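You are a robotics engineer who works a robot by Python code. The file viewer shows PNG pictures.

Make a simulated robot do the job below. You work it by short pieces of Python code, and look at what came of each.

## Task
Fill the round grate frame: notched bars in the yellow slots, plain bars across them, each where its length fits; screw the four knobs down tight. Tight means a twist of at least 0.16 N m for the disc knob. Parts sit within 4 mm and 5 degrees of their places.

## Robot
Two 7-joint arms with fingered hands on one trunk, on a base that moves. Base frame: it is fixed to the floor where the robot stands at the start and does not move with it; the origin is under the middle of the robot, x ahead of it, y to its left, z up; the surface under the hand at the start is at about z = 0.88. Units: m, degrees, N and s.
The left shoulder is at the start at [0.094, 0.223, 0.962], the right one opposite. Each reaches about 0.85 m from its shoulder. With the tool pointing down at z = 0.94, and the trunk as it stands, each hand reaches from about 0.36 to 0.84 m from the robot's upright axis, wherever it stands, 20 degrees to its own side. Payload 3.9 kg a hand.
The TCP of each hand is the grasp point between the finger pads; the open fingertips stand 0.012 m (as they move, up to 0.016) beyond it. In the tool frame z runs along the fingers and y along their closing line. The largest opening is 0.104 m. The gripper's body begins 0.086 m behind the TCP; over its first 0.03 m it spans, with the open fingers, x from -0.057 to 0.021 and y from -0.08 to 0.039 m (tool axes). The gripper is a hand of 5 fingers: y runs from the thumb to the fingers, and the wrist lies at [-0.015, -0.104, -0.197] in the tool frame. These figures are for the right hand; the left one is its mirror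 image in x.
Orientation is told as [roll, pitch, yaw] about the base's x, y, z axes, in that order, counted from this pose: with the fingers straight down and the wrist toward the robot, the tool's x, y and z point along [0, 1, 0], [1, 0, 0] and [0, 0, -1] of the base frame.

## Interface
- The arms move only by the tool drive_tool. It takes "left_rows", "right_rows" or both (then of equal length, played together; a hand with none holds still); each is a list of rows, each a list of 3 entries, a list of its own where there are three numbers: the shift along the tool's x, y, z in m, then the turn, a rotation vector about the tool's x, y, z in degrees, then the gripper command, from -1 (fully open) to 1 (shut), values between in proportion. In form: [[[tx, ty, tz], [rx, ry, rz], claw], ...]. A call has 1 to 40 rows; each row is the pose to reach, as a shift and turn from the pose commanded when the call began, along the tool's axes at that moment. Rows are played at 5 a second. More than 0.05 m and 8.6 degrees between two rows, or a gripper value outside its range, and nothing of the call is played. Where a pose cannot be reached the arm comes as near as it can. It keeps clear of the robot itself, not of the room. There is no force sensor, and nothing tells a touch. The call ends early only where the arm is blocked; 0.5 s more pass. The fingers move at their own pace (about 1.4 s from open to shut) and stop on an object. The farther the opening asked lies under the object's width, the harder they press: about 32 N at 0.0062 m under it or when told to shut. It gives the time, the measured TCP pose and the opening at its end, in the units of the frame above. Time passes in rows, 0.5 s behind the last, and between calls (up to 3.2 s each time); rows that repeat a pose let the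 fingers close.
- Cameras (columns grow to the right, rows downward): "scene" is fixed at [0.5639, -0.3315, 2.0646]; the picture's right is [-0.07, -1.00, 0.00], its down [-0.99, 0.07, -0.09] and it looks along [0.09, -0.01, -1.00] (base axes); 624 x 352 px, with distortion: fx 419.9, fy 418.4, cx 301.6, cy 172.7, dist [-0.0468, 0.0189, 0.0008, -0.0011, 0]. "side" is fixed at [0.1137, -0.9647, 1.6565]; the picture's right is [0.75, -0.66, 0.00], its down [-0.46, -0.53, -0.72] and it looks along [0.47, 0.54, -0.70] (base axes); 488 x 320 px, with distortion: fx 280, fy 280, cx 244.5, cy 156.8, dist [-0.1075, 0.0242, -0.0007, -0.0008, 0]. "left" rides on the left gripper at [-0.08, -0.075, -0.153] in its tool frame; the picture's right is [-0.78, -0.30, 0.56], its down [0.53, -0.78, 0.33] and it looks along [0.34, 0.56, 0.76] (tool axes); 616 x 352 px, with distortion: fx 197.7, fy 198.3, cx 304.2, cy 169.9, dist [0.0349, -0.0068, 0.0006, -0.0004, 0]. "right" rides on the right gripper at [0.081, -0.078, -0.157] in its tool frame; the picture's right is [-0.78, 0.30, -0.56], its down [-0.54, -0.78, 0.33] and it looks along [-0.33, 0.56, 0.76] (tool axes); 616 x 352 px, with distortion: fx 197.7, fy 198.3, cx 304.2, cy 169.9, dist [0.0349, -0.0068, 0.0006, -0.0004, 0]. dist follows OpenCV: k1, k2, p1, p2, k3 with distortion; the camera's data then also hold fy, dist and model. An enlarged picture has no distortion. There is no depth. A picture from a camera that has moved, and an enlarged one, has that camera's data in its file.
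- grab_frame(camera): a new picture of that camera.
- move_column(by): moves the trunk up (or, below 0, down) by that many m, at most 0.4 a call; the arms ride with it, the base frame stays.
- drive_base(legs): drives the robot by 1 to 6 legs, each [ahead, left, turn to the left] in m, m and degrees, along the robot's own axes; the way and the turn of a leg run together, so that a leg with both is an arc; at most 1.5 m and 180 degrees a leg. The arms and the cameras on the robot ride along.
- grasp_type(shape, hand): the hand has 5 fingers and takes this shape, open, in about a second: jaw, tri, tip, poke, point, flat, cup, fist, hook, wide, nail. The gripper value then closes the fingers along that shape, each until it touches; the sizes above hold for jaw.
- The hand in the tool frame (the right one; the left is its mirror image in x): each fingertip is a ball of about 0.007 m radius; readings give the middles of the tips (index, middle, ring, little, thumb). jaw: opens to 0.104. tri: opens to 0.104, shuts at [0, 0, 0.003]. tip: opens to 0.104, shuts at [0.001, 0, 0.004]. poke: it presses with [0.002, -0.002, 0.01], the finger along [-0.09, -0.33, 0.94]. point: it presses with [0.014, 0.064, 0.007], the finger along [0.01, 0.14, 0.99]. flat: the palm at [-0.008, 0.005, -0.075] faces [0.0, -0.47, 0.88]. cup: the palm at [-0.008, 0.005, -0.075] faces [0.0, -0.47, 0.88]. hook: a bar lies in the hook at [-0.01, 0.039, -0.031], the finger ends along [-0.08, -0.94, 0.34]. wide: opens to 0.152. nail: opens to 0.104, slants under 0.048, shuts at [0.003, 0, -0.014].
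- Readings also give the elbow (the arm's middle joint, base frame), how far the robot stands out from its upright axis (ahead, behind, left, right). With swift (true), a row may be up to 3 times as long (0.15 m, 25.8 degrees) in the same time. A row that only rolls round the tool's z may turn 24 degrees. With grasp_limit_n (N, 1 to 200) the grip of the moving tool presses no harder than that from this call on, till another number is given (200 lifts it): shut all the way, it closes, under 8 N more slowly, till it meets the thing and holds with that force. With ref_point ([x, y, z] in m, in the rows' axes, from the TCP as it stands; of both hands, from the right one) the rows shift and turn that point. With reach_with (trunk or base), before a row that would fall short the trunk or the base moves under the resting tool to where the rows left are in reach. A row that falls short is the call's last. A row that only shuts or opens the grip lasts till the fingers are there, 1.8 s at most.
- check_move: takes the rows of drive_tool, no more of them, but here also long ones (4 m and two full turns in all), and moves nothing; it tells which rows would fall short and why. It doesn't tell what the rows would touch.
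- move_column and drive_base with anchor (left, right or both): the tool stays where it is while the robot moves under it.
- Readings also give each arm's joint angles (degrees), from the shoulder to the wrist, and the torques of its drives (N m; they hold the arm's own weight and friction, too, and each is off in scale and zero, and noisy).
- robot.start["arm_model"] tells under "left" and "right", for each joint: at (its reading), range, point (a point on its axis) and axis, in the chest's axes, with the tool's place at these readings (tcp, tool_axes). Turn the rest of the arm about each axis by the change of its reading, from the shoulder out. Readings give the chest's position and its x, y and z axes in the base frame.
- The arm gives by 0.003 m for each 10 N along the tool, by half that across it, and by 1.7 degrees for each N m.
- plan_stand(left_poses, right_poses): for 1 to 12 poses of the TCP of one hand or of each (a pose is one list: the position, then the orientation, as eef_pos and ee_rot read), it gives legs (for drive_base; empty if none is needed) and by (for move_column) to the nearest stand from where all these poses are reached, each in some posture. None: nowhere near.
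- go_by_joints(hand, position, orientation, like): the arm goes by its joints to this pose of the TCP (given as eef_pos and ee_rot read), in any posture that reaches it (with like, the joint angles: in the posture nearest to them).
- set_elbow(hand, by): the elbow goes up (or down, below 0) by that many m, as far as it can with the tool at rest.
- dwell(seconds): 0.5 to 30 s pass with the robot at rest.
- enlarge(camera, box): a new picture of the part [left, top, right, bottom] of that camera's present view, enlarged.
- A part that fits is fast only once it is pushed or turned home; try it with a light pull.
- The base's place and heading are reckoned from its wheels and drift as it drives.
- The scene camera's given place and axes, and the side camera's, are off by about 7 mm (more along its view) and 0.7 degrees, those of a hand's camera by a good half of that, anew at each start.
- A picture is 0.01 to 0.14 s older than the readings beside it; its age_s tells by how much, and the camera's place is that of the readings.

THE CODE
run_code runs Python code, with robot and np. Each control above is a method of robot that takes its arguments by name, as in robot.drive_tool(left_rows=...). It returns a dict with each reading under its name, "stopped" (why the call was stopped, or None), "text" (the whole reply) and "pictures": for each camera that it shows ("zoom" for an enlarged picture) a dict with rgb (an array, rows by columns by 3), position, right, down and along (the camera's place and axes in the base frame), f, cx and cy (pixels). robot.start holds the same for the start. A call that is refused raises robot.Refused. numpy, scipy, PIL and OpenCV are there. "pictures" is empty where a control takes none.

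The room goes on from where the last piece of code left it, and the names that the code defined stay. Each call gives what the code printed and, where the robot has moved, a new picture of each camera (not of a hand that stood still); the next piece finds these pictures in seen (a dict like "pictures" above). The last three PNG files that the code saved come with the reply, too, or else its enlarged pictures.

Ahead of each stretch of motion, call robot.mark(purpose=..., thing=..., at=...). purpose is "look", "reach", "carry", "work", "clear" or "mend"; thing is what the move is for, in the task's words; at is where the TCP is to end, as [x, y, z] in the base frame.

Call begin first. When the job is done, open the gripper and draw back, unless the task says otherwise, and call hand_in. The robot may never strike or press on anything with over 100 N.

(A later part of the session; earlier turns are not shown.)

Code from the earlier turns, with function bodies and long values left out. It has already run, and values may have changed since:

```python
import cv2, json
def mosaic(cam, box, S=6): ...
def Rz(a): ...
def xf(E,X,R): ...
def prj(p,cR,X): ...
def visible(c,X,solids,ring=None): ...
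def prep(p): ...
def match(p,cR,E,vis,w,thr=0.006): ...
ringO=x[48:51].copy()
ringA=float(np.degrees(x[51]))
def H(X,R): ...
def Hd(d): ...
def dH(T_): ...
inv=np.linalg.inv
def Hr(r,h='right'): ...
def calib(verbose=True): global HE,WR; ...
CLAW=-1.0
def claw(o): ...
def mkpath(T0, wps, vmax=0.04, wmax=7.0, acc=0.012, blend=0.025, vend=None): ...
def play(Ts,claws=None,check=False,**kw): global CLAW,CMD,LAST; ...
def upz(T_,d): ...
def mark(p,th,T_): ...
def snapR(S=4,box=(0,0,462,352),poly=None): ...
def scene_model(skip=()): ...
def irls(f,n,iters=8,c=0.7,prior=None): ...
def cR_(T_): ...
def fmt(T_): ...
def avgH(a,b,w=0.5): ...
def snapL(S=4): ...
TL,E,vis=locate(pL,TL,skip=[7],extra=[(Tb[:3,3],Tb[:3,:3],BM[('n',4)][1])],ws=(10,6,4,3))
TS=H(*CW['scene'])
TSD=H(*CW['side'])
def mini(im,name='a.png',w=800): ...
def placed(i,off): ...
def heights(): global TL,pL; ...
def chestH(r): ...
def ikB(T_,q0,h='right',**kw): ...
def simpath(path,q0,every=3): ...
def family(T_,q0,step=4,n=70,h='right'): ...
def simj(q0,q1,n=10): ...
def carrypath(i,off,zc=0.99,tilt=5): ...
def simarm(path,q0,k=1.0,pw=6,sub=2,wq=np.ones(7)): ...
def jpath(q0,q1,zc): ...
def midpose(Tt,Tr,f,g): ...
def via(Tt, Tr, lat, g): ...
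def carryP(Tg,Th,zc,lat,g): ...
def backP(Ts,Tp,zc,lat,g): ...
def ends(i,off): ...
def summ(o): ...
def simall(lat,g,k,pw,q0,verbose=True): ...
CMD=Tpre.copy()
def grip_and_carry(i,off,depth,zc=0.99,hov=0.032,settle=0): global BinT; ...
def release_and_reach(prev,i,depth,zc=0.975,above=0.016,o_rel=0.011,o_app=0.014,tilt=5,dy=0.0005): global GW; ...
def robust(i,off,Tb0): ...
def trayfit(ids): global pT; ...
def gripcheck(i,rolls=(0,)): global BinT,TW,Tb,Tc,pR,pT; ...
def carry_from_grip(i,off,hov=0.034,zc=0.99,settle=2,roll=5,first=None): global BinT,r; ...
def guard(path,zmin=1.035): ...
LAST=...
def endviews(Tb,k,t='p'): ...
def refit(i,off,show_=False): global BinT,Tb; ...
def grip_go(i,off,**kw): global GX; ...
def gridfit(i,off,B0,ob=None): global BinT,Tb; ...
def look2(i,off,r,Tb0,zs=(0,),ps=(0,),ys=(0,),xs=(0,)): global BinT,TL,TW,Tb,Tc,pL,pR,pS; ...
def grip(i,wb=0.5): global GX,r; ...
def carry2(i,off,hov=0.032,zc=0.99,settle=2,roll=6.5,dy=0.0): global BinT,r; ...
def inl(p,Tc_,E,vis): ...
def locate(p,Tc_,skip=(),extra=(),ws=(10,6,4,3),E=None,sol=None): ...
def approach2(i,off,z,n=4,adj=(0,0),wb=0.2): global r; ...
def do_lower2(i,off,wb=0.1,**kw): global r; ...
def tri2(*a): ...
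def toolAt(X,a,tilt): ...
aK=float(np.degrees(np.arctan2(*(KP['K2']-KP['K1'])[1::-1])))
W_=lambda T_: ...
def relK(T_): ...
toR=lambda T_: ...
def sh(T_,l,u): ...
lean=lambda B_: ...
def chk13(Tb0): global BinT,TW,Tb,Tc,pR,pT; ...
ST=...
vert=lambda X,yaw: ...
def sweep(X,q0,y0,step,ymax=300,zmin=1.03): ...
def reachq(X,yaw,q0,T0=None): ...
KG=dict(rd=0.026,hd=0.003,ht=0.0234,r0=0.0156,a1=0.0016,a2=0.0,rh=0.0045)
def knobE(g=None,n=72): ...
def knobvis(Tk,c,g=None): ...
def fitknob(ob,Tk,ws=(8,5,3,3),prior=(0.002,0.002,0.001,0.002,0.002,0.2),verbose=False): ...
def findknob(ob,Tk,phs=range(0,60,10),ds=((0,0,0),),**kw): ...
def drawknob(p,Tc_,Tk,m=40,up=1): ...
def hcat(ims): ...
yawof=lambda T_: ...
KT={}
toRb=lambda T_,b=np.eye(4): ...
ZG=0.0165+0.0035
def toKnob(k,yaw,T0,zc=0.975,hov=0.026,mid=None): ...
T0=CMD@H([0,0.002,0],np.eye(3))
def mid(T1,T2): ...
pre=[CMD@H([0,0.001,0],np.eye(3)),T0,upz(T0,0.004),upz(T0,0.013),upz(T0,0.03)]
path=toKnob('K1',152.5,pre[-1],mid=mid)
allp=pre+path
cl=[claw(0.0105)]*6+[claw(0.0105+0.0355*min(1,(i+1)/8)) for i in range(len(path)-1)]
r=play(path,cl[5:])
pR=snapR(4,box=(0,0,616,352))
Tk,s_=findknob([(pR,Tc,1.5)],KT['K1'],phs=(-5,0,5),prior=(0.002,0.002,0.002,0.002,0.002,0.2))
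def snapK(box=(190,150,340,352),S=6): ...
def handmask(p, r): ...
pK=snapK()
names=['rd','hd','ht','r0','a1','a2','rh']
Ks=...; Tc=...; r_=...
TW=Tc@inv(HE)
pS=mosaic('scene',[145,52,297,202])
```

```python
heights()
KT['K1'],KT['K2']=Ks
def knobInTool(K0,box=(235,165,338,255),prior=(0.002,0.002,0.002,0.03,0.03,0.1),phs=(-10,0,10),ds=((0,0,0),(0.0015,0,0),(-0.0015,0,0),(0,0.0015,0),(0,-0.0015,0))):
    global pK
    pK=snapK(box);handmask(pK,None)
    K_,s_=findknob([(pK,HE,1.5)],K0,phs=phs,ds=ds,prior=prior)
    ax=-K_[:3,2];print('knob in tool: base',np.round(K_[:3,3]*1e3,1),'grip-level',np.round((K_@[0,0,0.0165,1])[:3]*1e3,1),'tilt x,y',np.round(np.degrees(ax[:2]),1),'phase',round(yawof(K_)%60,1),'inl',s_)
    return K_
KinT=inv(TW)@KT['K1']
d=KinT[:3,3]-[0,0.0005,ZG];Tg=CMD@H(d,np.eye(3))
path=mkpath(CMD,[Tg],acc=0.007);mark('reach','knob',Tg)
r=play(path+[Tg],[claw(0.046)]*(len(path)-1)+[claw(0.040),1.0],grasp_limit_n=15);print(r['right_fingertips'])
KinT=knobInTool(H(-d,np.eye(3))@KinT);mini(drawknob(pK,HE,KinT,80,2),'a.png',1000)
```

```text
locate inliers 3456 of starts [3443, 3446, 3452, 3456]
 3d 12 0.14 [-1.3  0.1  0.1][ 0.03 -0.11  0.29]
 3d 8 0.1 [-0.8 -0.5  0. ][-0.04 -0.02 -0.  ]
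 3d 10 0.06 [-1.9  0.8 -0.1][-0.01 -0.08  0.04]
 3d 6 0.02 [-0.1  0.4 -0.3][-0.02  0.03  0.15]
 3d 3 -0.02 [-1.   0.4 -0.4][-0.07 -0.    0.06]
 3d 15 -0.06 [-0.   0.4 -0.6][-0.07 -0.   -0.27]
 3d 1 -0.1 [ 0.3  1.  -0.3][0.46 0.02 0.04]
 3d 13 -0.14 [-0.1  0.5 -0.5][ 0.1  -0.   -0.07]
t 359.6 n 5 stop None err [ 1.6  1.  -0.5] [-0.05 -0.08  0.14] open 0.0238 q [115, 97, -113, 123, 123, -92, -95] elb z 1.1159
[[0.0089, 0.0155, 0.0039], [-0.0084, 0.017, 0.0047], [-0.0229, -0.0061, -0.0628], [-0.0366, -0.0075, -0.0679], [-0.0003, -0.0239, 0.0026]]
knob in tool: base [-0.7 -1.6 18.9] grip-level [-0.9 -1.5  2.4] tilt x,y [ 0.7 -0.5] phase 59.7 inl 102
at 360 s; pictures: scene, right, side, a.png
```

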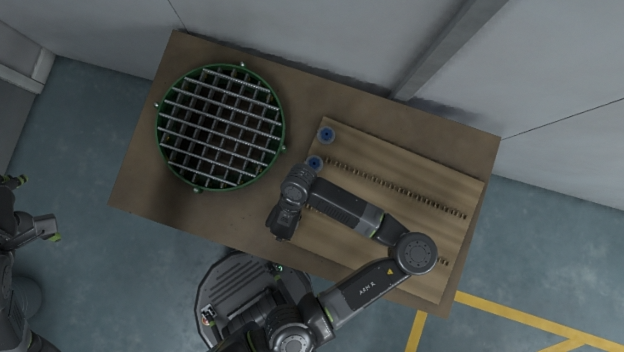

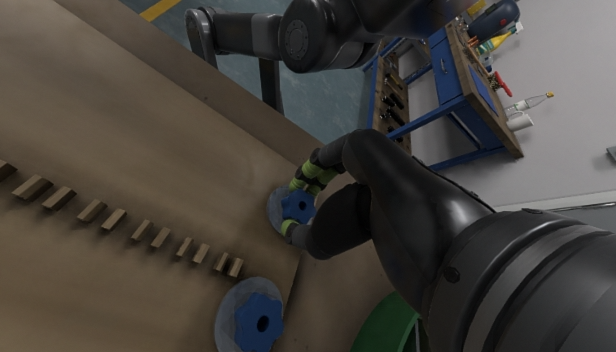

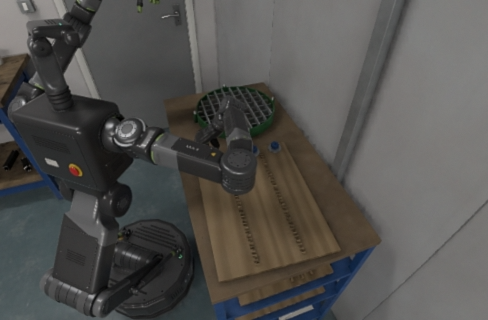

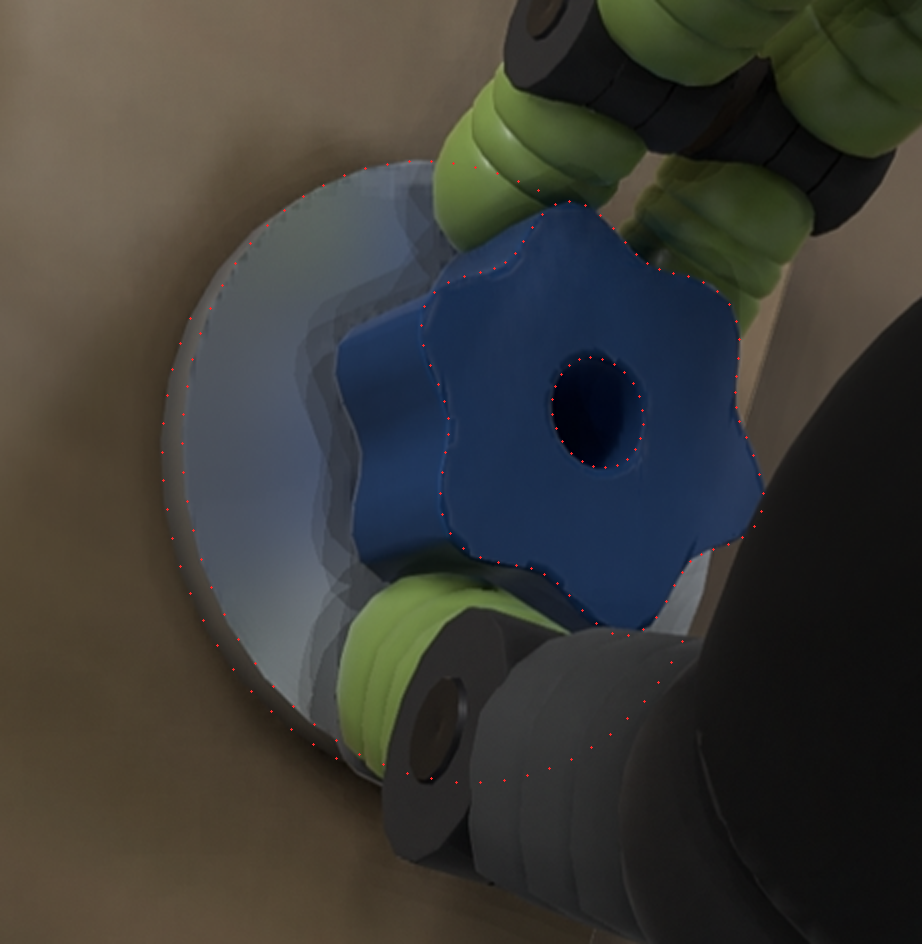

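```python
SG=dict(rp=0.009,rt=0.003,zt=0.0587,rs=0.004,zp=0.046)
def studE(c,g=None,n=36):
    # c: camera position in the stud's frame (origin on the table, x outward)
    g=SG if g is None else g
    th=np.arange(n)*2*np.pi/n;co,si=np.cos(th),np.sin(th)
    circ=lambda R,z:np.c_[R*co,R*si,z+0*co,-si,co,0*co]
    a=np.arctan2(c[1],c[0]);face=np.cos(th-a)
    P=[circ(g['rp'],g['zp']),circ(g['rt'],g['zt'])[::2],circ(g['rs'],g['zp'])[::2],circ(g['rp'],0)]
    V=[(co>-0.3)&(face>-0.7),np.ones(n//2,bool),face[::2]>0.2,(face>0.3)&(co>-0.3)]
    for s in(1,-1):
        for R,z0,z1,m in((g['rs'],g['zp']+0.002,g['zt']-0.003,8),(g['rp'],0.004,g['zp']-0.003,14)):
            b=a+s*np.arccos(R/np.hypot(c[0],c[1])) if np.hypot(c[0],c[1])>0.03 else a
            z=np.linspace(z0,z1,m);P.append(np.c_[R*np.cos(b)+0*z,R*np.sin(b)+0*z,z,0*z,0*z,1+0*z]);V.append(np.full(m,(R<0.005 or np.cos(b)>-0.3) and np.hypot(c[0],c[1])>0.03))
    return np.vstack(P),np.concatenate(V)
SA={'f':0,'l':90,'n':180,'r':-90}
STT={k:H(ST[k],Rz(ringA+SA[k])) for k in ST}
def studobs(k,p,Tc_,w):
    T_=STT[k];c=(inv(T_)@Tc_[:,3])[:3];E,v=studE(c);Ew=xf(E,T_[:3,3],T_[:3,:3]);v&=visible(Tc_[:3,3],Ew[:,:3],[],(ringO,Rz(ringA)));return c,match(p,cR_(Tc_),Ew,v,w)
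pD=mosaic('side',[185,78,290,148],6);prep(pD)
pL2=mosaic('left',[60,60,420,352],4);prep(pL2)
obs=[(pS,TS),(pD,TSD),(pL2,TL)];nm_=['rp','rt','zt','rs']
for w in(5,4,3,3):
    cs={(k,j):studobs(k,p,T_,w) for k in ST for j,(p,T_) in enumerate(obs)}
    def f(y):
        g=dict(SG);g.update({n:SG[n]+y[8+j] for j,n in enumerate(nm_)});o=[]
        for a,k in enumerate(ST):
            T_=STT[k]@H([y[2*a],y[2*a+1],0],np.eye(3))
            for j,(p,Tc_) in enumerate(obs):
                c,(i,uv,n)=cs[k,j];E,_=studE(c,g);o.append(((prj(p,cR_(Tc_),E[i,:3]@T_[:3,:3].T+T_[:3,3])-uv)*n).sum(1))
        return np.concatenate(o)
    y,r_,sd=irls(f,12,c=0.8,prior=[0.001]*12)
    for a,k in enumerate(ST): STT[k]=STT[k]@H([y[2*a],y[2*a+1],0],np.eye(3))
    SG.update({n:SG[n]+y[8+j] for j,n in enumerate(nm_)})
print({k:round(v*1e3,2) for k,v in SG.items()},len(r_),(np.abs(r_)<1).mean())
for k in ST: print(k,np.round(Rz(ringA).T@(STT[k][:3,3]-ringO)*1e3,2))
def drawstud(k,p,Tc_,up=3,m=12):
    T_=STT[k];E,v=studE((inv(T_)@Tc_[:,3])[:3]);uv=prj(p,cR_(Tc_),xf(E,T_[:3,3],T_[:3,:3])[:,:3])
    x0,y0=np.maximum(uv.min(0)-m,0).astype(int);x1,y1=(uv.max(0)+m).astype(int);c_=p['rgb'][y0:y1,x0:x1]
    if c_.size==0: return np.zeros((5,5,3),np.uint8)
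    im=cv2.resize(np.ascontiguousarray(c_),None,fx=up,fy=up,interpolation=cv2.INTER_CUBIC)
    for q_ in uv[v]: cv2.circle(im,(int(round((q_[0]-x0+0.5)*up-0.5)),int(round((q_[1]-y0+0.5)*up-0.5))),1,(255,40,40),-1)
    return im
for j,(p,T_) in enumerate(obs): mini(hcat([drawstud(k,p,T_) for k in ST]),'abc'[j]+'.png',1200)
```

```text
{'rp': np.float64(8.89), 'rt': np.float64(3.49), 'zt': np.float64(59.46), 'rs': np.float64(3.82), 'zp': 46.0} 500 0.838
f [186.96  -0.01   0.  ]
l [  0.03 186.87   0.  ]
n [-186.93   -0.1     0.  ]
r [   0.14 -187.16    0.  ]
at 360 s; pictures: a.png, b.png, c.png
```

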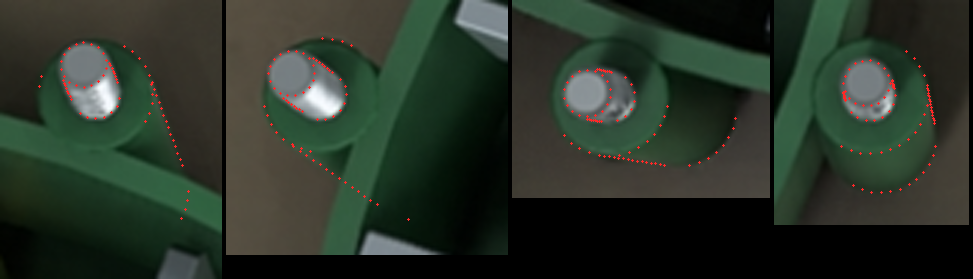

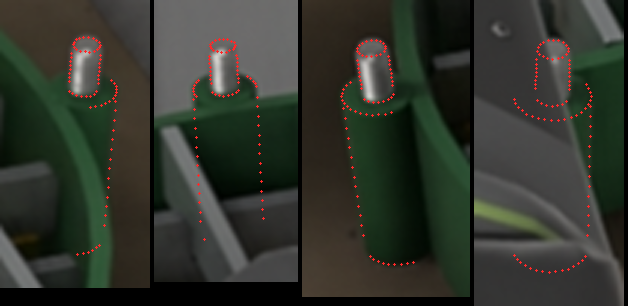

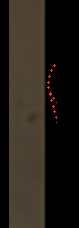

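```python
ZT=ringO[2]+0.0595;ZP=ringO[2]+0.046
def overStud(k,yaw,zb,KinT):
    # tool pose in W, upright, that puts the knob's base centre over stud k at height zb
    T_=vert([0,0,0],yaw);T_[:3,3]=np.r_[ST[k][:2],zb]-T_[:3,:3]@KinT[:3,3];return T_
def toStud(k,yaw,zc=0.972,hov=0.006,b=np.eye(4)):
    Th=toRb(overStud(k,yaw,ZT+hov,KinT),b);T1=CMD.copy();T1[2,3]=zc;T2=Th.copy();T2[2,3]=zc
    return mkpath(CMD,[T1,T2,Th],blend=[(0.04,0.07),(0.06,0.011)],vmax=0.04,acc=0.009,wmax=7.5)
path=toStud('n',185);print([round((WR@T_)[2,3],3) for T_ in path]);guard(path,1.05)
mark('carry','knob',path[-1]);r=play(path);print(r['right_fingertips'],r['right joints allow a turn about the tool\'s z of'] if 'right joints allow a turn about the tool\'s z of' in r else r['text'])
def lookK(k,K0,**kw):
    global pR,Tc,TW,KinT,TK
    pR=snapR(4,box=(0,0,616,352));Tc,_,_=locate(pR,WR@Hr(r)@HE,ws=(10,6,4,3),extra=[(  (WR@Hr(r)@K0)[:3,3],np.eye(3),[(np.array([0,0,0.012]),np.array([0.026,0.026,0.012]))])]);TW=Tc@inv(HE)
    KinT=knobInTool(K0,**kw);TK=TW@KinT
    print('  knob vs stud: dx,dy',np.round((TK[:2,3]-ST[k][:2])*1e3,2),'base over post',round((TK[2,3]-ZP)*1e3,2),'tilt',np.round(np.degrees(TK[:2,2]),1),'phase W',round(yawof(TK)%60,1),'| tool-cmd (W)',np.round((TW[:3,3]-(WR@CMD)[:3,3])*1e3,1),'tool-read',np.round((TW[:3,3]-(WR@Hr(r))[:3,3])*1e3,1))
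lookK('n',KinT);mini(drawknob(pK,HE,KinT,80,2),'a.png',800)
```

```text
[np.float64(0.912), np.float64(0.927), np.float64(0.949), np.float64(0.965), np.float64(0.968), np.float64(0.968), np.float64(0.968), np.float64(0.968), np.float64(0.967), np.float64(0.966), np.float64(0.963), np.float64(0.959)]
  sim n12 minelb 1.117 err 0.0000 marg 15 j6 93 [108, 36, -107, 77, 136, -100, -115]
  sim n12 minelb 1.117 err 0.0000 marg 13 j6 93 [105, 37, -102, 77, 133, -102, -113]
t 362.6 n 12 stop None err [ 1.9  1.6 -0.7] [ 0.05 -0.11 -0.06] open 0.0244 q [108, 38, -106, 79, 136, -100, -114] elb z 1.1903
[[0.0092, 0.0153, 0.0033], [-0.0076, 0.0158, 0.0046], [-0.0258, -0.0033, -0.066], [-0.0369, -0.0054, -0.07], [-0.0006, -0.0247, 0.003]] [280.0, -70.0]
  locate inliers 808 of starts [272, 437, 587, 808]
knob in tool: base [-0.9 -2.1 18.6] grip-level [-1.4 -1.8  2.1] tilt x,y [ 1.7 -0.9] phase 56.9 inl 110
  knob vs stud: dx,dy [ 0.5  -0.16] base over post 19.21 tilt [-1.4  1.5] phase W 38.2 | tool-cmd (W) [-0.1 -0.4 -0.6] tool-read [ 1.3  1.6 -1.3]
at 363 s; pictures: scene, right, side, a.png
```

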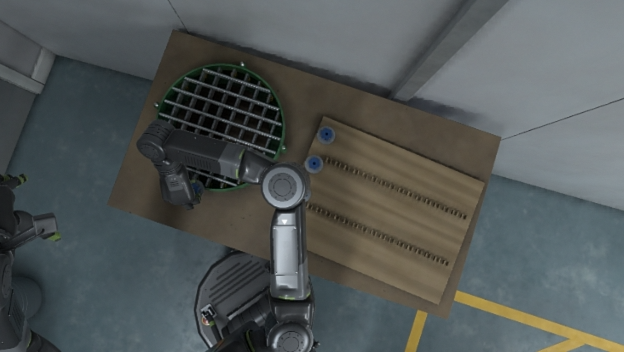

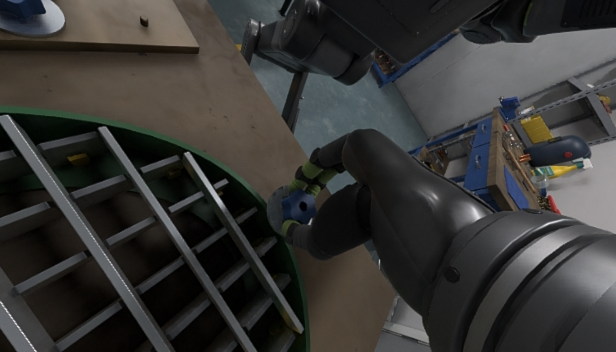

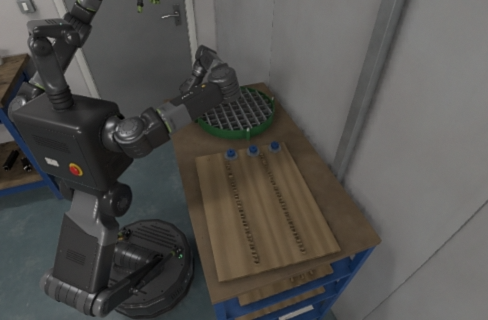

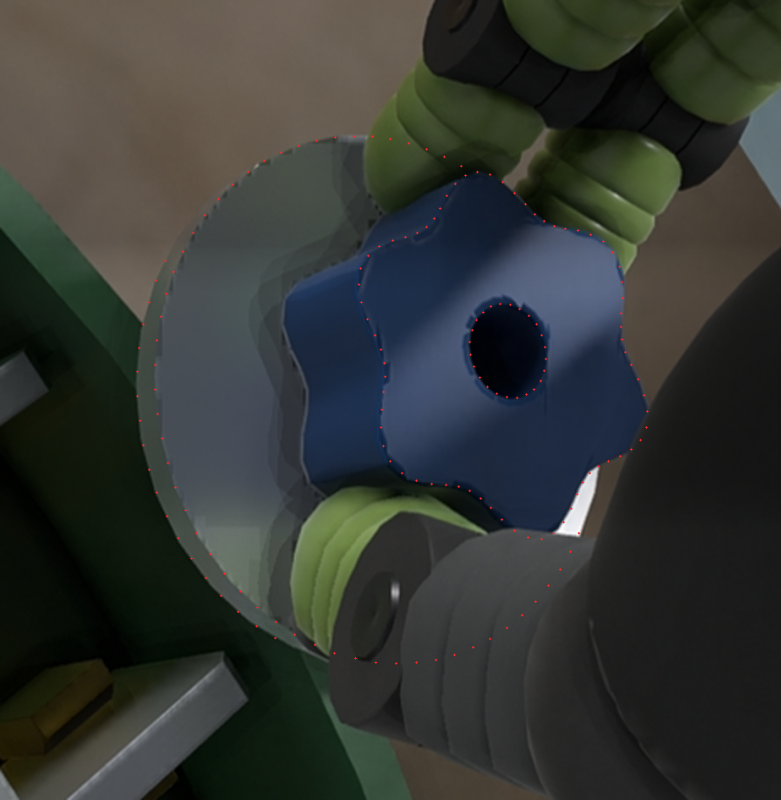

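```python
def overlay(p,Tc_,w=1100):
    E,sol=scene_model();v=visible(Tc_[:3,3],E[:,:3],sol,(ringO,Rz(ringA)));dep=(E[:,:3]-Tc_[:3,3])@Tc_[:3,2];uv=prj(p,cR_(Tc_),E[v&(dep>0.03),:3]);im=p['rgb'].copy()
    for q_ in uv:
        if 0<=q_[0]<im.shape[1] and 0<=q_[1]<im.shape[0]: cv2.circle(im,(int(round(q_[0])),int(round(q_[1]))),2,(255,40,40),-1)
    return im
mini(overlay(pR,Tc)[380:,:1400],'a.png',1200)
pL=snapL();TL,_,_=locate(pL,TL,ws=(8,5,3));pS=mosaic('scene',[145,100,297,225]);prep(pS)
for nm2,ob in(('left',[(pL,TL,0.6)]),('scene',[(pS,TS,0.6)]),('all',[(pL,TL,0.6),(pS,TS,0.6),(pK,Tc,1)])):
    T_,s_=fitknob(ob,TK,prior=(0.001,0.001,0.0003 if nm2!='all' else 0.001,0.01,0.01,0.05));print(nm2,s_,np.round((T_[:2,3]-ST['n'][:2])*1e3,2),round((T_[2,3]-ZP)*1e3,2),np.round(np.degrees(T_[:2,2]),1))
mini(hcat([drawknob(pL,TL,TK,60,2),drawknob(pS,TS,TK,60,2)]),'b.png',1200)
```

```text
locate inliers 1979 of starts [1946, 1962, 1969, 1979]
left 25 [ 0.74 -0.61] 19.3 [-2.3  1.1]
scene 88 [ 0.43 -1.11] 19.17 [0.9 3.1]
all 175 [ 0.71 -0.31] 19.78 [-1.3  1.3]
at 363 s; pictures: a.png, b.png
```

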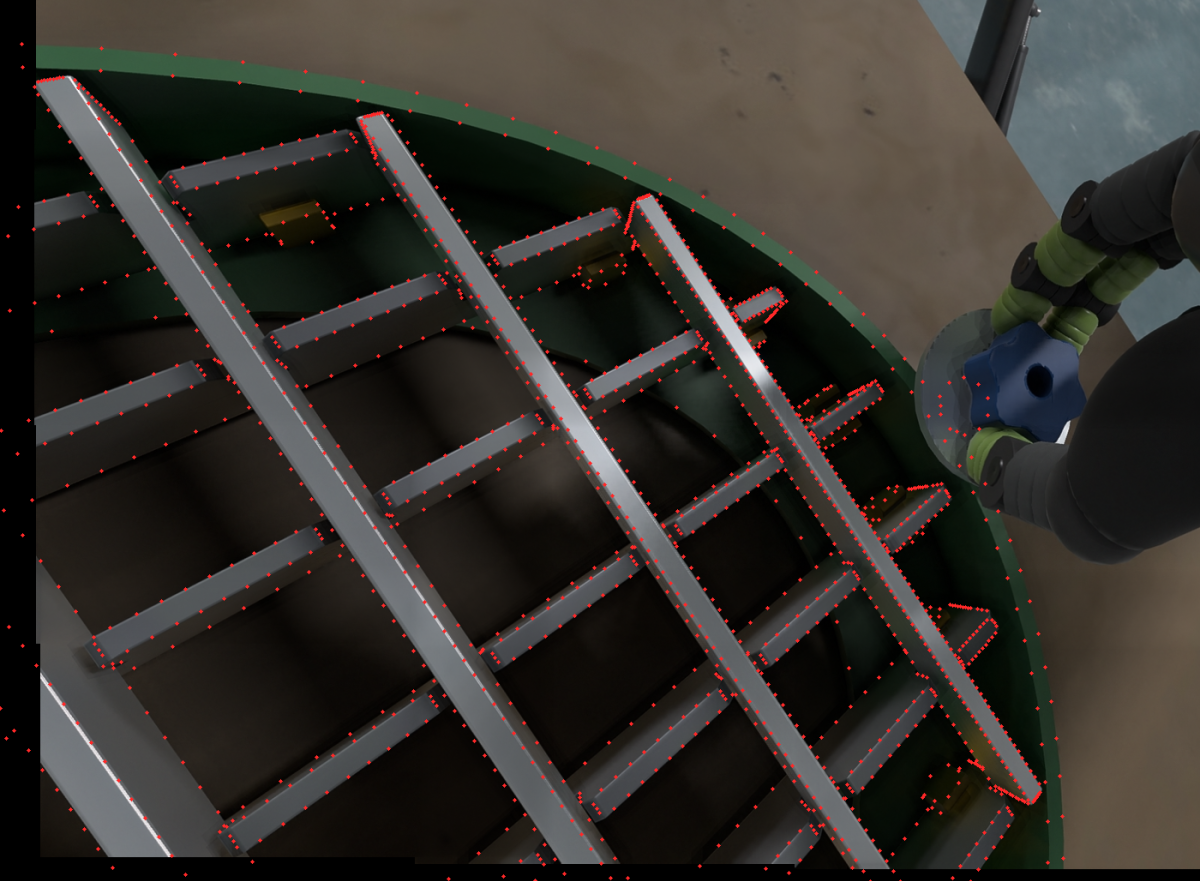

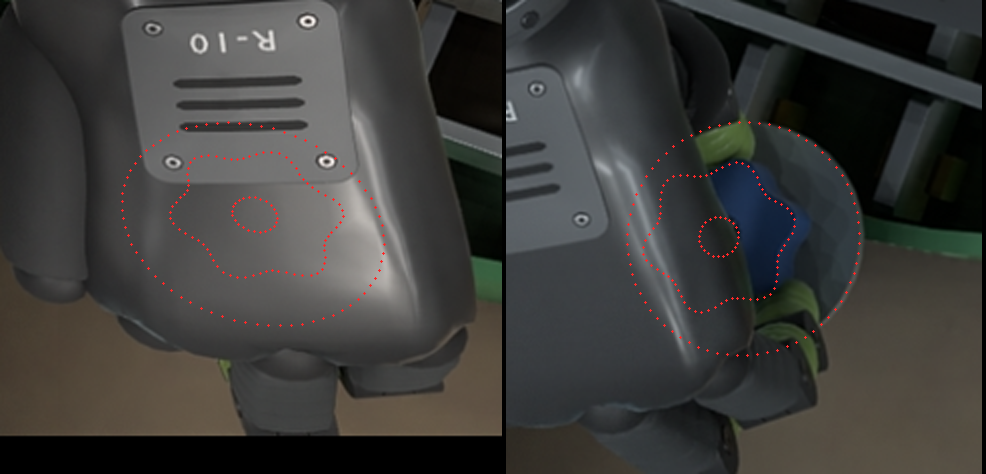

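```python
def shW(T_,d):
    T2=T_.copy();T2[:3,3]+=WR[:3,:3].T@np.array(d,float);return T2
T0=CMD.copy();c=np.array([-0.0006,0.0004])
path=[shW(T0,[*c,-0.002]),shW(T0,[*c,-0.005]),shW(T0,[*c,-0.0075]),shW(T0,[*c,-0.009])]
mark('carry','knob',path[-1]);print(LAST['right_joint torques']);r=play(path);print(r['right_fingertips'],r['right_joint torques'])
lookK('n',KinT);mini(drawknob(pK,HE,KinT,80,2),'a.png',800)
```

```text
[14.52, -1.02, 6.64, -0.32, 0.8, -0.17, 0.04]
t 363.8 n 4 stop None err [ 0.7  0.4 -0.5] [ 0.05 -0.11  0.04] open 0.0244 q [107, 37, -106, 79, 135, -99, -114] elb z 1.1834
[[0.0086, 0.016, 0.0032], [-0.0076, 0.0158, 0.0046], [-0.0258, -0.0033, -0.066], [-0.0369, -0.0054, -0.07], [0.0, -0.0226, 0.0037]] [14.44, -0.89, 6.17, -1.18, 0.62, 0.02, 0.04]
  locate inliers 789 of starts [256, 536, 750, 789]
knob in tool: base [-0.6 -1.8 18.6] grip-level [-1.4 -1.6  2.1] tilt x,y [ 2.8 -0.7] phase 57.0 inl 109
  knob vs stud: dx,dy [0.4 0.1] base over post 11.05 tilt [-1.4  2.6] phase W 38.1 | tool-cmd (W) [ 0.7 -0.2  0.3] tool-read [ 1.   0.5 -0.2]
at 364 s; pictures: scene, right, side, a.png
```

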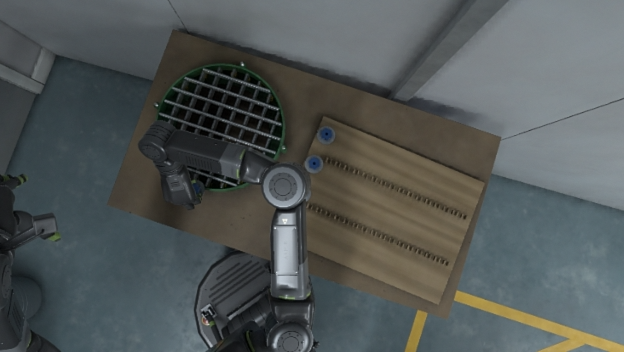

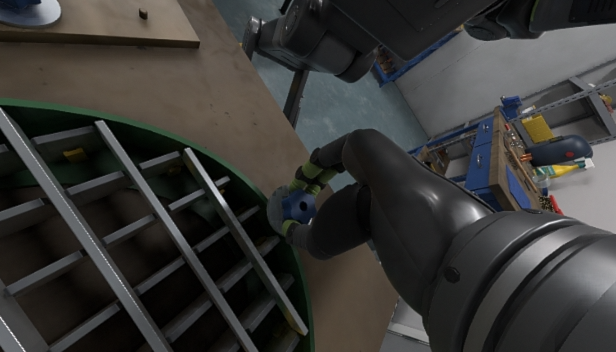

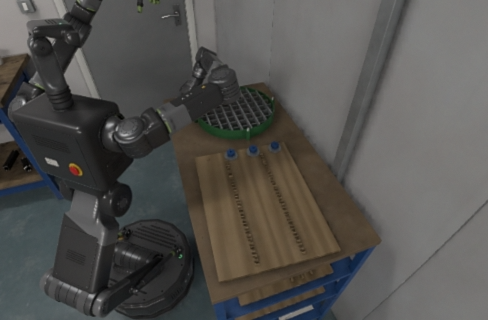

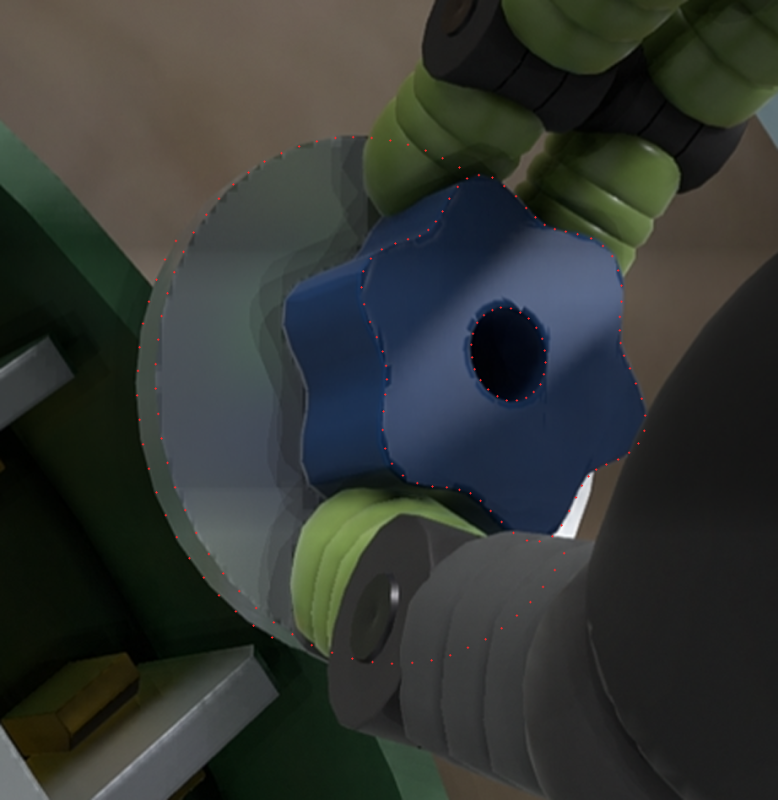

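```python
T0=CMD.copy()
path=[shW(T0,[-0.0002,0,-0.0015]),shW(T0,[-0.0003,0,-0.003])]
mark('work','knob',path[-1]);r=play(path);print(r['right_fingertips'],r['right_joint torques'])
lookK('n',KinT);mini(drawknob(pK,HE,KinT,80,2),'a.png',600)
```

```text
t 364.6 n 2 stop None err [ 1.  -0.2 -0.8] [ 0.05 -0.11  0.04] open 0.0244 q [106, 37, -106, 79, 135, -99, -114] elb z 1.1836
[[0.0086, 0.016, 0.0032], [-0.0076, 0.0158, 0.0046], [-0.0258, -0.0033, -0.066], [-0.0369, -0.0054, -0.07], [0.0, -0.0226, 0.0037]] [14.02, -1.13, 6.25, -1.28, 0.6, 0.12, -0.03]
  locate inliers 797 of starts [294, 436, 726, 797]
knob in tool: base [-0.3 -1.7 18.6] grip-level [-1.3 -1.5  2.1] tilt x,y [ 3.4 -0.9] phase 57.3 inl 104
  knob vs stud: dx,dy [0.22 0.39] base over post 7.86 tilt [-1.6  3.1] phase W 37.8 | tool-cmd (W) [0.8 0.3 0. ] tool-read [ 0.5  1.4 -0.8]
at 365 s; pictures: scene, right, side, a.png
```

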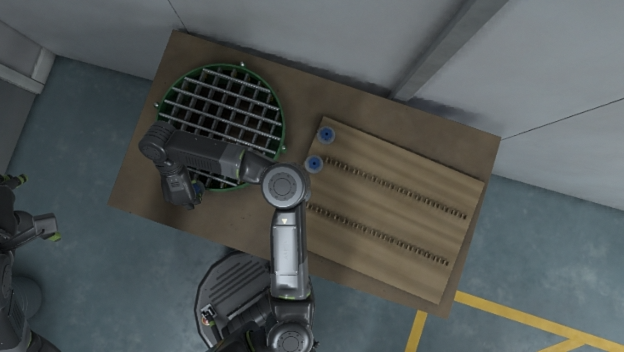

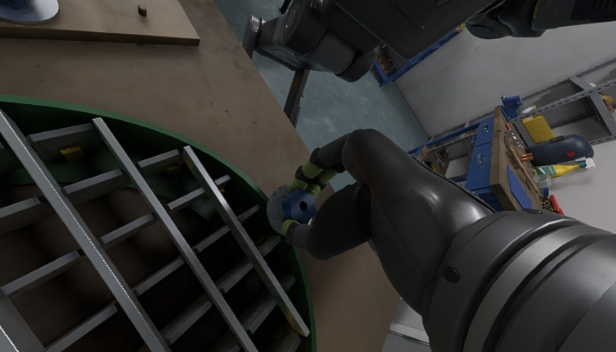

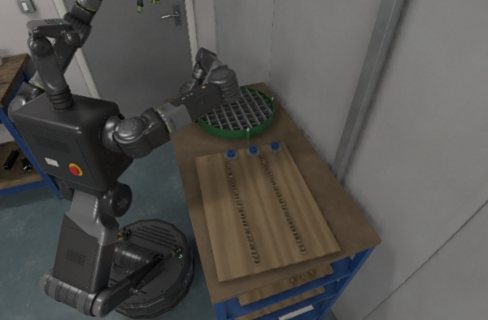

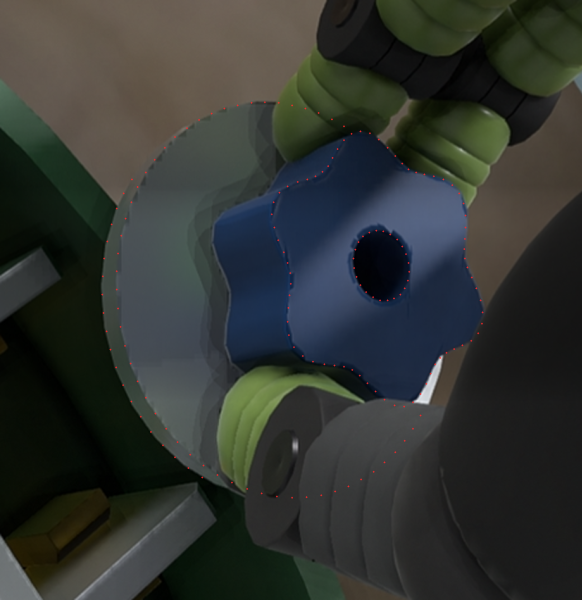

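```python
T0=CMD.copy()
path=[shW(T0,[0.0001,-0.0007,-0.0015]),shW(T0,[0.0002,-0.0012,-0.0035])]
mark('work','knob',path[-1]);r=play(path);print(r['right_fingertips'],r['right_joint torques'])
lookK('n',KinT);mini(drawknob(pK,HE,KinT,80,2),'a.png',600)
```

```text
t 365.3 n 2 stop None err [-0.5  0.7  0.6] [ 0.05 -0.21  0.04] open 0.0238 q [106, 37, -106, 79, 134, -99, -114] elb z 1.1788
[[0.0088, 0.016, 0.0044], [-0.0085, 0.0159, 0.004], [-0.0258, -0.0033, -0.066], [-0.0369, -0.0054, -0.07], [0.0009, -0.0225, 0.0034]] [14.93, -0.02, 6.35, -0.94, 0.37, 0.22, 0.0]
  locate inliers 777 of starts [292, 525, 743, 777]
knob in tool: base [-0.5 -1.7 18.4] grip-level [-0.7 -1.4  1.9] tilt x,y [ 0.9 -1. ] phase 59.7 inl 109
  knob vs stud: dx,dy [-0.15  0.01] base over post 3.6 tilt [-1.5  0.6] phase W 35.4 | tool-cmd (W) [ 0.4  1.  -0.9] tool-read [ 1.1  0.6 -0.3]
at 365 s; pictures: scene, right, side, a.png
```

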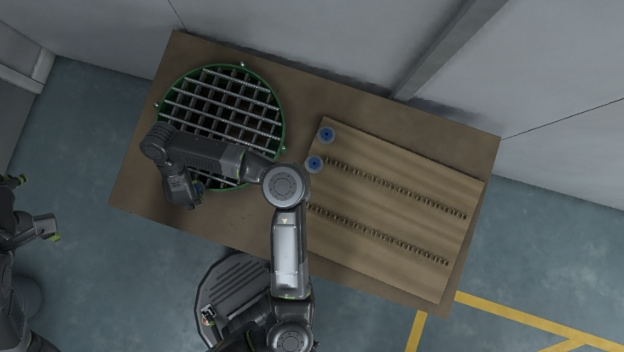

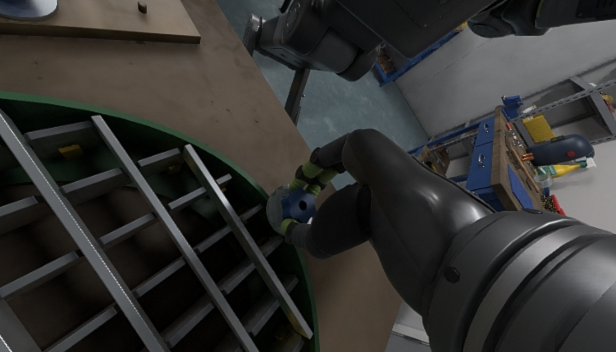

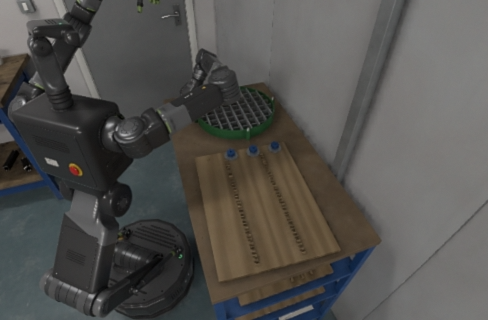

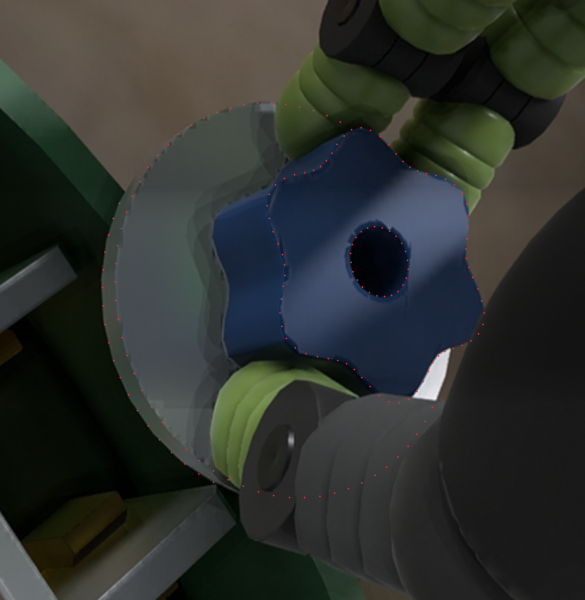

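```python
T0=CMD.copy()
path=[shW(T0,[0.0,0,-0.001]),shW(T0,[0.0001,0,-0.0022])]
mark('work','knob',path[-1]);r=play(path);print(r['right_fingertips'],r['right_joint torques'])
lookK('n',KinT);mini(drawknob(pK,HE,KinT,80,2),'a.png',600)
```

```text
t 366.0 n 2 stop None err [-0.4  0.7 -1.5] [ 0.05 -0.21  0.04] open 0.0238 q [106, 38, -106, 79, 134, -99, -115] elb z 1.1788
[[0.0088, 0.016, 0.0044], [-0.0085, 0.0159, 0.004], [-0.0258, -0.0033, -0.066], [-0.0369, -0.0054, -0.07], [0.0009, -0.0225, 0.0034]] [13.32, 0.08, 5.23, -1.83, 0.01, 0.15, -0.05]
  locate inliers 760 of starts [272, 535, 737, 760]
knob in tool: base [-0.6 -1.5 18.4] grip-level [-0.9 -1.3  1.9] tilt x,y [ 1.  -0.9] phase 59.5 inl 108
  knob vs stud: dx,dy [-0.32  0.12] base over post 3.14 tilt [-1.6  0.6] phase W 35.5 | tool-cmd (W) [0.2 1.  0.8] tool-read [ 0.9  0.7 -0.6]
at 366 s; pictures: scene, side, a.png
```

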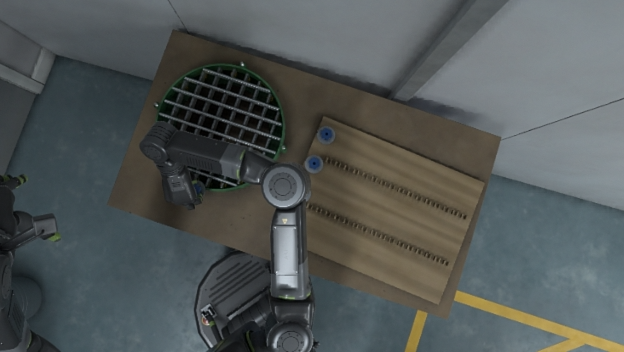

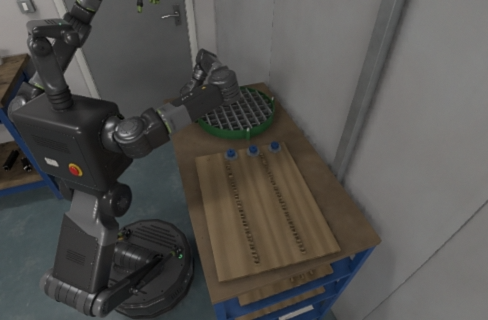

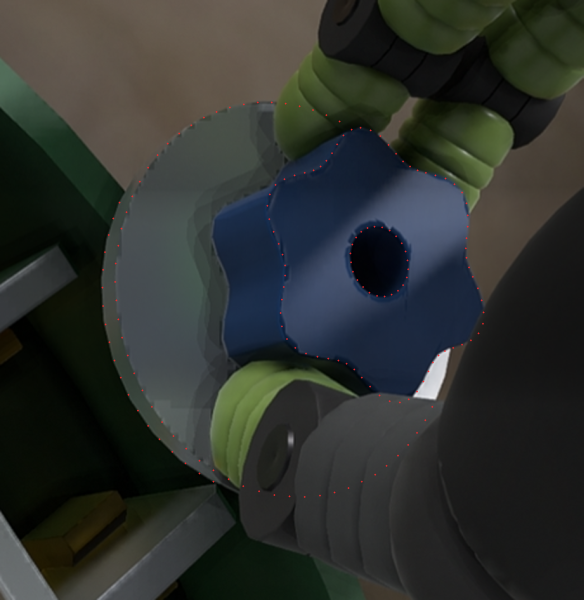

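```python
def prof(total,vmax=16,acc=6):
    n=1
    while True:
        k=np.arange(n);v=np.minimum(np.minimum(acc*(k+0.8),acc*(n-k-0.2)),vmax)
        if v.sum()>=abs(total): break
        n+=1
    return np.cumsum(v)/v.sum()*total
def roll(angs,dzs,claws,ref,dxy=None,**kw):
    global CMD,CLAW,LAST
    if not hasattr(claws,'__len__'): claws=[claws]*len(angs)
    if dxy is None: dxy=np.zeros((len(angs),2))
    rows=[[[float(d[0]),float(d[1]),float(z)],[0,0,float(a)],float(c)] for a,z,c,d in zip(angs,dzs,claws,dxy)]
    ref=np.array(ref,float)
    tx=robot.check_move(right_rows=[[(np.array(w[0])+ref-Rz(w[1][2])@ref).tolist(),w[1],w[2]] for w in rows])['text']
    if not tx.startswith('every row'): raise Exception(tx)
    r=robot.drive_tool(right_rows=rows,ref_point=ref.tolist(),**kw);LAST=r;CLAW=claws[-1]
    CMD=CMD@H(np.array(rows[-1][0])+ref-Rz(angs[-1])@ref,Rz(angs[-1]));e=dH(inv(CMD)@Hr(r))
    print('t',r['clock'],'n',len(rows),'stop',r['stopped'],'err',np.round(e[:3]*1e3,1),np.round(np.degrees(e[3:]),2),'open',r['right_opening'],'q',np.round(r['right_joint angles']).astype(int).tolist(),'elb z',r['right_elbow'][2],'room',r["right joints allow a turn about the tool's z of"])
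    print('  tips',np.round(np.array(r['right_fingertips'])[[0,1,4]]*1e3,1).tolist(),'tau',r['right_joint torques'])
    return r
REF=[-0.0007,-0.0014,0]
a=prof(240,14,5);print(a.round(0))
guard([CMD@H(np.array(REF)-Rz(x)@REF,Rz(x)) for x in a],1.05)
mark('work','knob',CMD);r=roll(a,a/240*0.001,1.0,REF)
lookK('n',KinT,phs=(-20,-10,0,10,20,30));mini(drawknob(pK,HE,KinT,80,2),'a.png',700)
```

```text
[  4.  12.  26.  39.  53.  66.  80.  93. 107. 120. 133. 147. 160. 174. 187. 201. 214. 228. 236. 240.]
  sim n20 minelb 1.178 err 0.0000 marg 15 j6 38 [122, 26, -123, 106, 95, -99, 156]
  sim n20 minelb 1.172 err 0.0000 marg 6 j6 43 [113, 30, -111, 106, 88, -109, 156]
Traceback (most recent call last):
  File "code147", line 23, in <module>
    guard([CMD@H(np.array(REF)-Rz(x)@REF,Rz(x)) for x in a],1.05)
    ~~~~~^^^^^^^^^^^^^^^^^^^^^^^^^^^^^^^^^^^^^^^^^^^^^^^^^^^^^^^^
  File "code85", line 3, in guard
    def guard(path,zmin=1.035): return _guard(path,zmin)
                                       ~~~~~~^^^^^^^^^^^
  File "code69", line 10, in guard
    if not tx.startswith('every row'): raise Exception(tx)
                                       ^^^^^^^^^^^^^^^^^^^
Exception: right hand would fall short: row 15, 16, 17, 18, 19, 20 (row 15: joint 6, 7 at its end (1 is at the shoulder); short by 0.001 m and 96.0 degrees; another posture of the arm reaches the last pose; with reach_with the robot looks for a place from which the rows are in reach)
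right fingertips at the last pose, as now bent (base frame): [[0.646, -0.065, 0.942], [0.631, -0.075, 0.942], [0.607, -0.068, 1.012], [0.596, -0.074, 1.016], [0.617, -0.038, 0.943]]
at 366 s; pictures: scene, side
```

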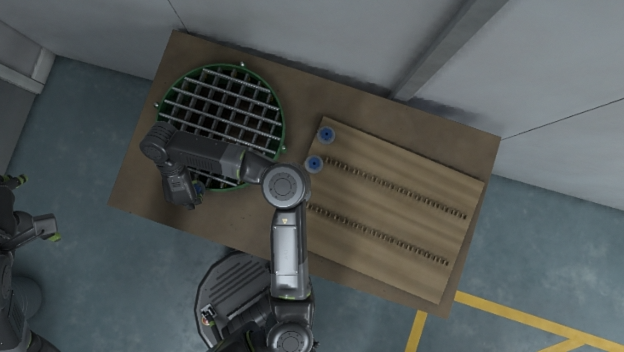

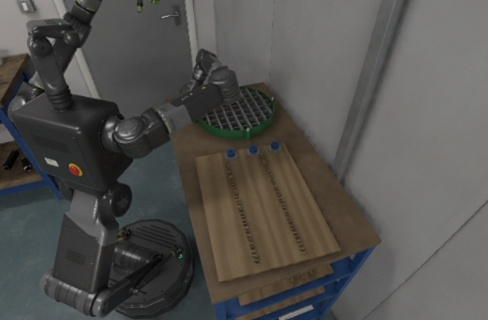

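```python
mark('work','knob',CMD);r=roll(a,a/240*0.001,1.0,REF)
lookK('n',KinT,phs=(-20,-10,0,10,20,30));mini(drawknob(pK,HE,KinT,80,2),'a.png',700)
```

```text
t 370.3 n 20 stop None err [-0.3  0.6 -2.8] [-0.07  0.06  0.24] open 0.0238 q [117, 28, -117, 106, 92, -104, 157] elb z 1.2421 room [40.0, -310.0]
  tips [[8.8, 16.0, 4.4], [-9.0, 17.6, 3.3], [-0.5, -23.2, 1.9]] tau [11.45, -1.16, 5.37, -1.08, 0.04, 0.03, 0.13]
  locate inliers 2046 of starts [678, 1303, 1412, 2046]
knob in tool: base [-1.2 -1.5 18. ] grip-level [-1.3 -1.2  1.5] tilt x,y [ 0.6 -0.8] phase 53.5 inl 99
  knob vs stud: dx,dy [0.11 0.09] base over post 3.01 tilt [-0.2 -0.9] phase W 41.3 | tool-cmd (W) [1.3 1.1 1.4] tool-read [ 1.2  1.8 -1.4]
at 370 s; pictures: scene, right, side, a.png
```

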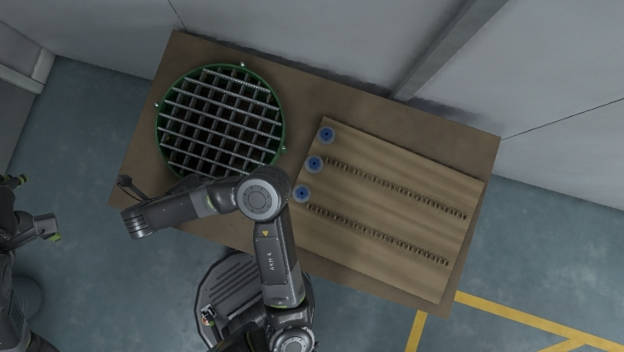

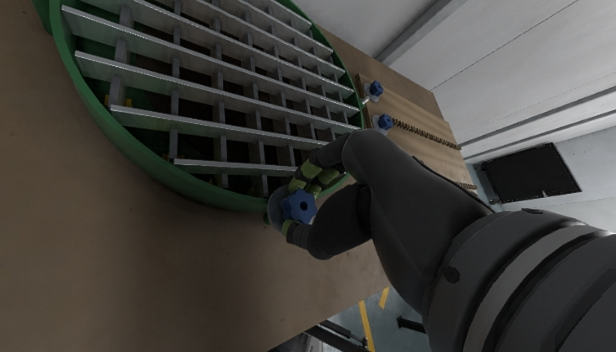

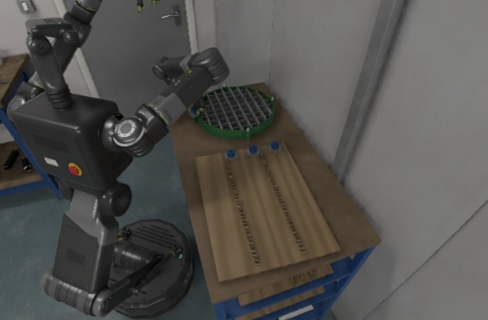

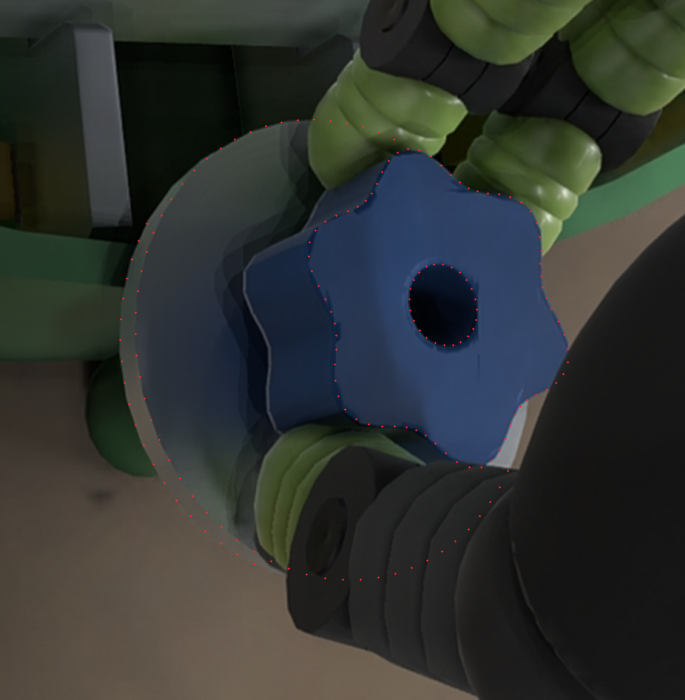

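```python
def rewind(ang,dz,ref,op=0.046):
    a=np.r_[0,prof(-ang,22,9)];z=np.minimum(1,(np.arange(len(a))+1)/2)*dz
    return roll(a,z,claw(op),ref)
mark('work','knob',CMD);r=rewind(246,-0.0035,REF)
lookK('n',H([0,0,0.0015],np.eye(3))@KinT,phs=(-20,-10,0,10,20,30));mini(drawknob(pK,HE,KinT,80,2),'a.png',700)
pS=mosaic('scene',[145,100,297,225]);prep(pS)
for nm2,ob in(('all',[(pS,TS,0.6),(pK,Tc,1)]),):
    T_,s_=fitknob(ob,TK,prior=(0.001,0.001,0.001,0.01,0.01,0.05));print(nm2,s_,np.round((T_[:2,3]-ST['n'][:2])*1e3,2),round((T_[2,3]-ZP)*1e3,2),np.round(np.degrees(T_[:2,2]),1))
```

```text
t 373.8 n 15 stop None err [-1.5  0.1 -1.3] [-0.05 -0.21 -0.16] open 0.0464 q [102, 36, -101, 78, 130, -104, -118] elb z 1.1694 room [270.0, -70.0]
  tips [[8.2, 29.3, 3.8], [-8.2, 30.0, 4.1], [0.4, -30.5, 3.1]] tau [15.03, 0.65, 6.04, -0.04, 0.68, -0.16, 0.06]
  locate inliers 828 of starts [231, 322, 555, 828]
knob in tool: base [-0.5 -0.4 19.9] grip-level [-0.7 -0.1  3.4] tilt x,y [ 0.7 -1. ] phase 59.7 inl 132
  knob vs stud: dx,dy [-0.33  0.13] base over post 2.58 tilt [-1.4  0.4] phase W 41.2 | tool-cmd (W) [ 1.4  1.3 -0.7] tool-read [ 1.7 -0.1 -2. ]
all 152 [-0.09 -0.02] 3.01 [-1.5  0.4]
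at 374 s; pictures: scene, right, side, a.png
```

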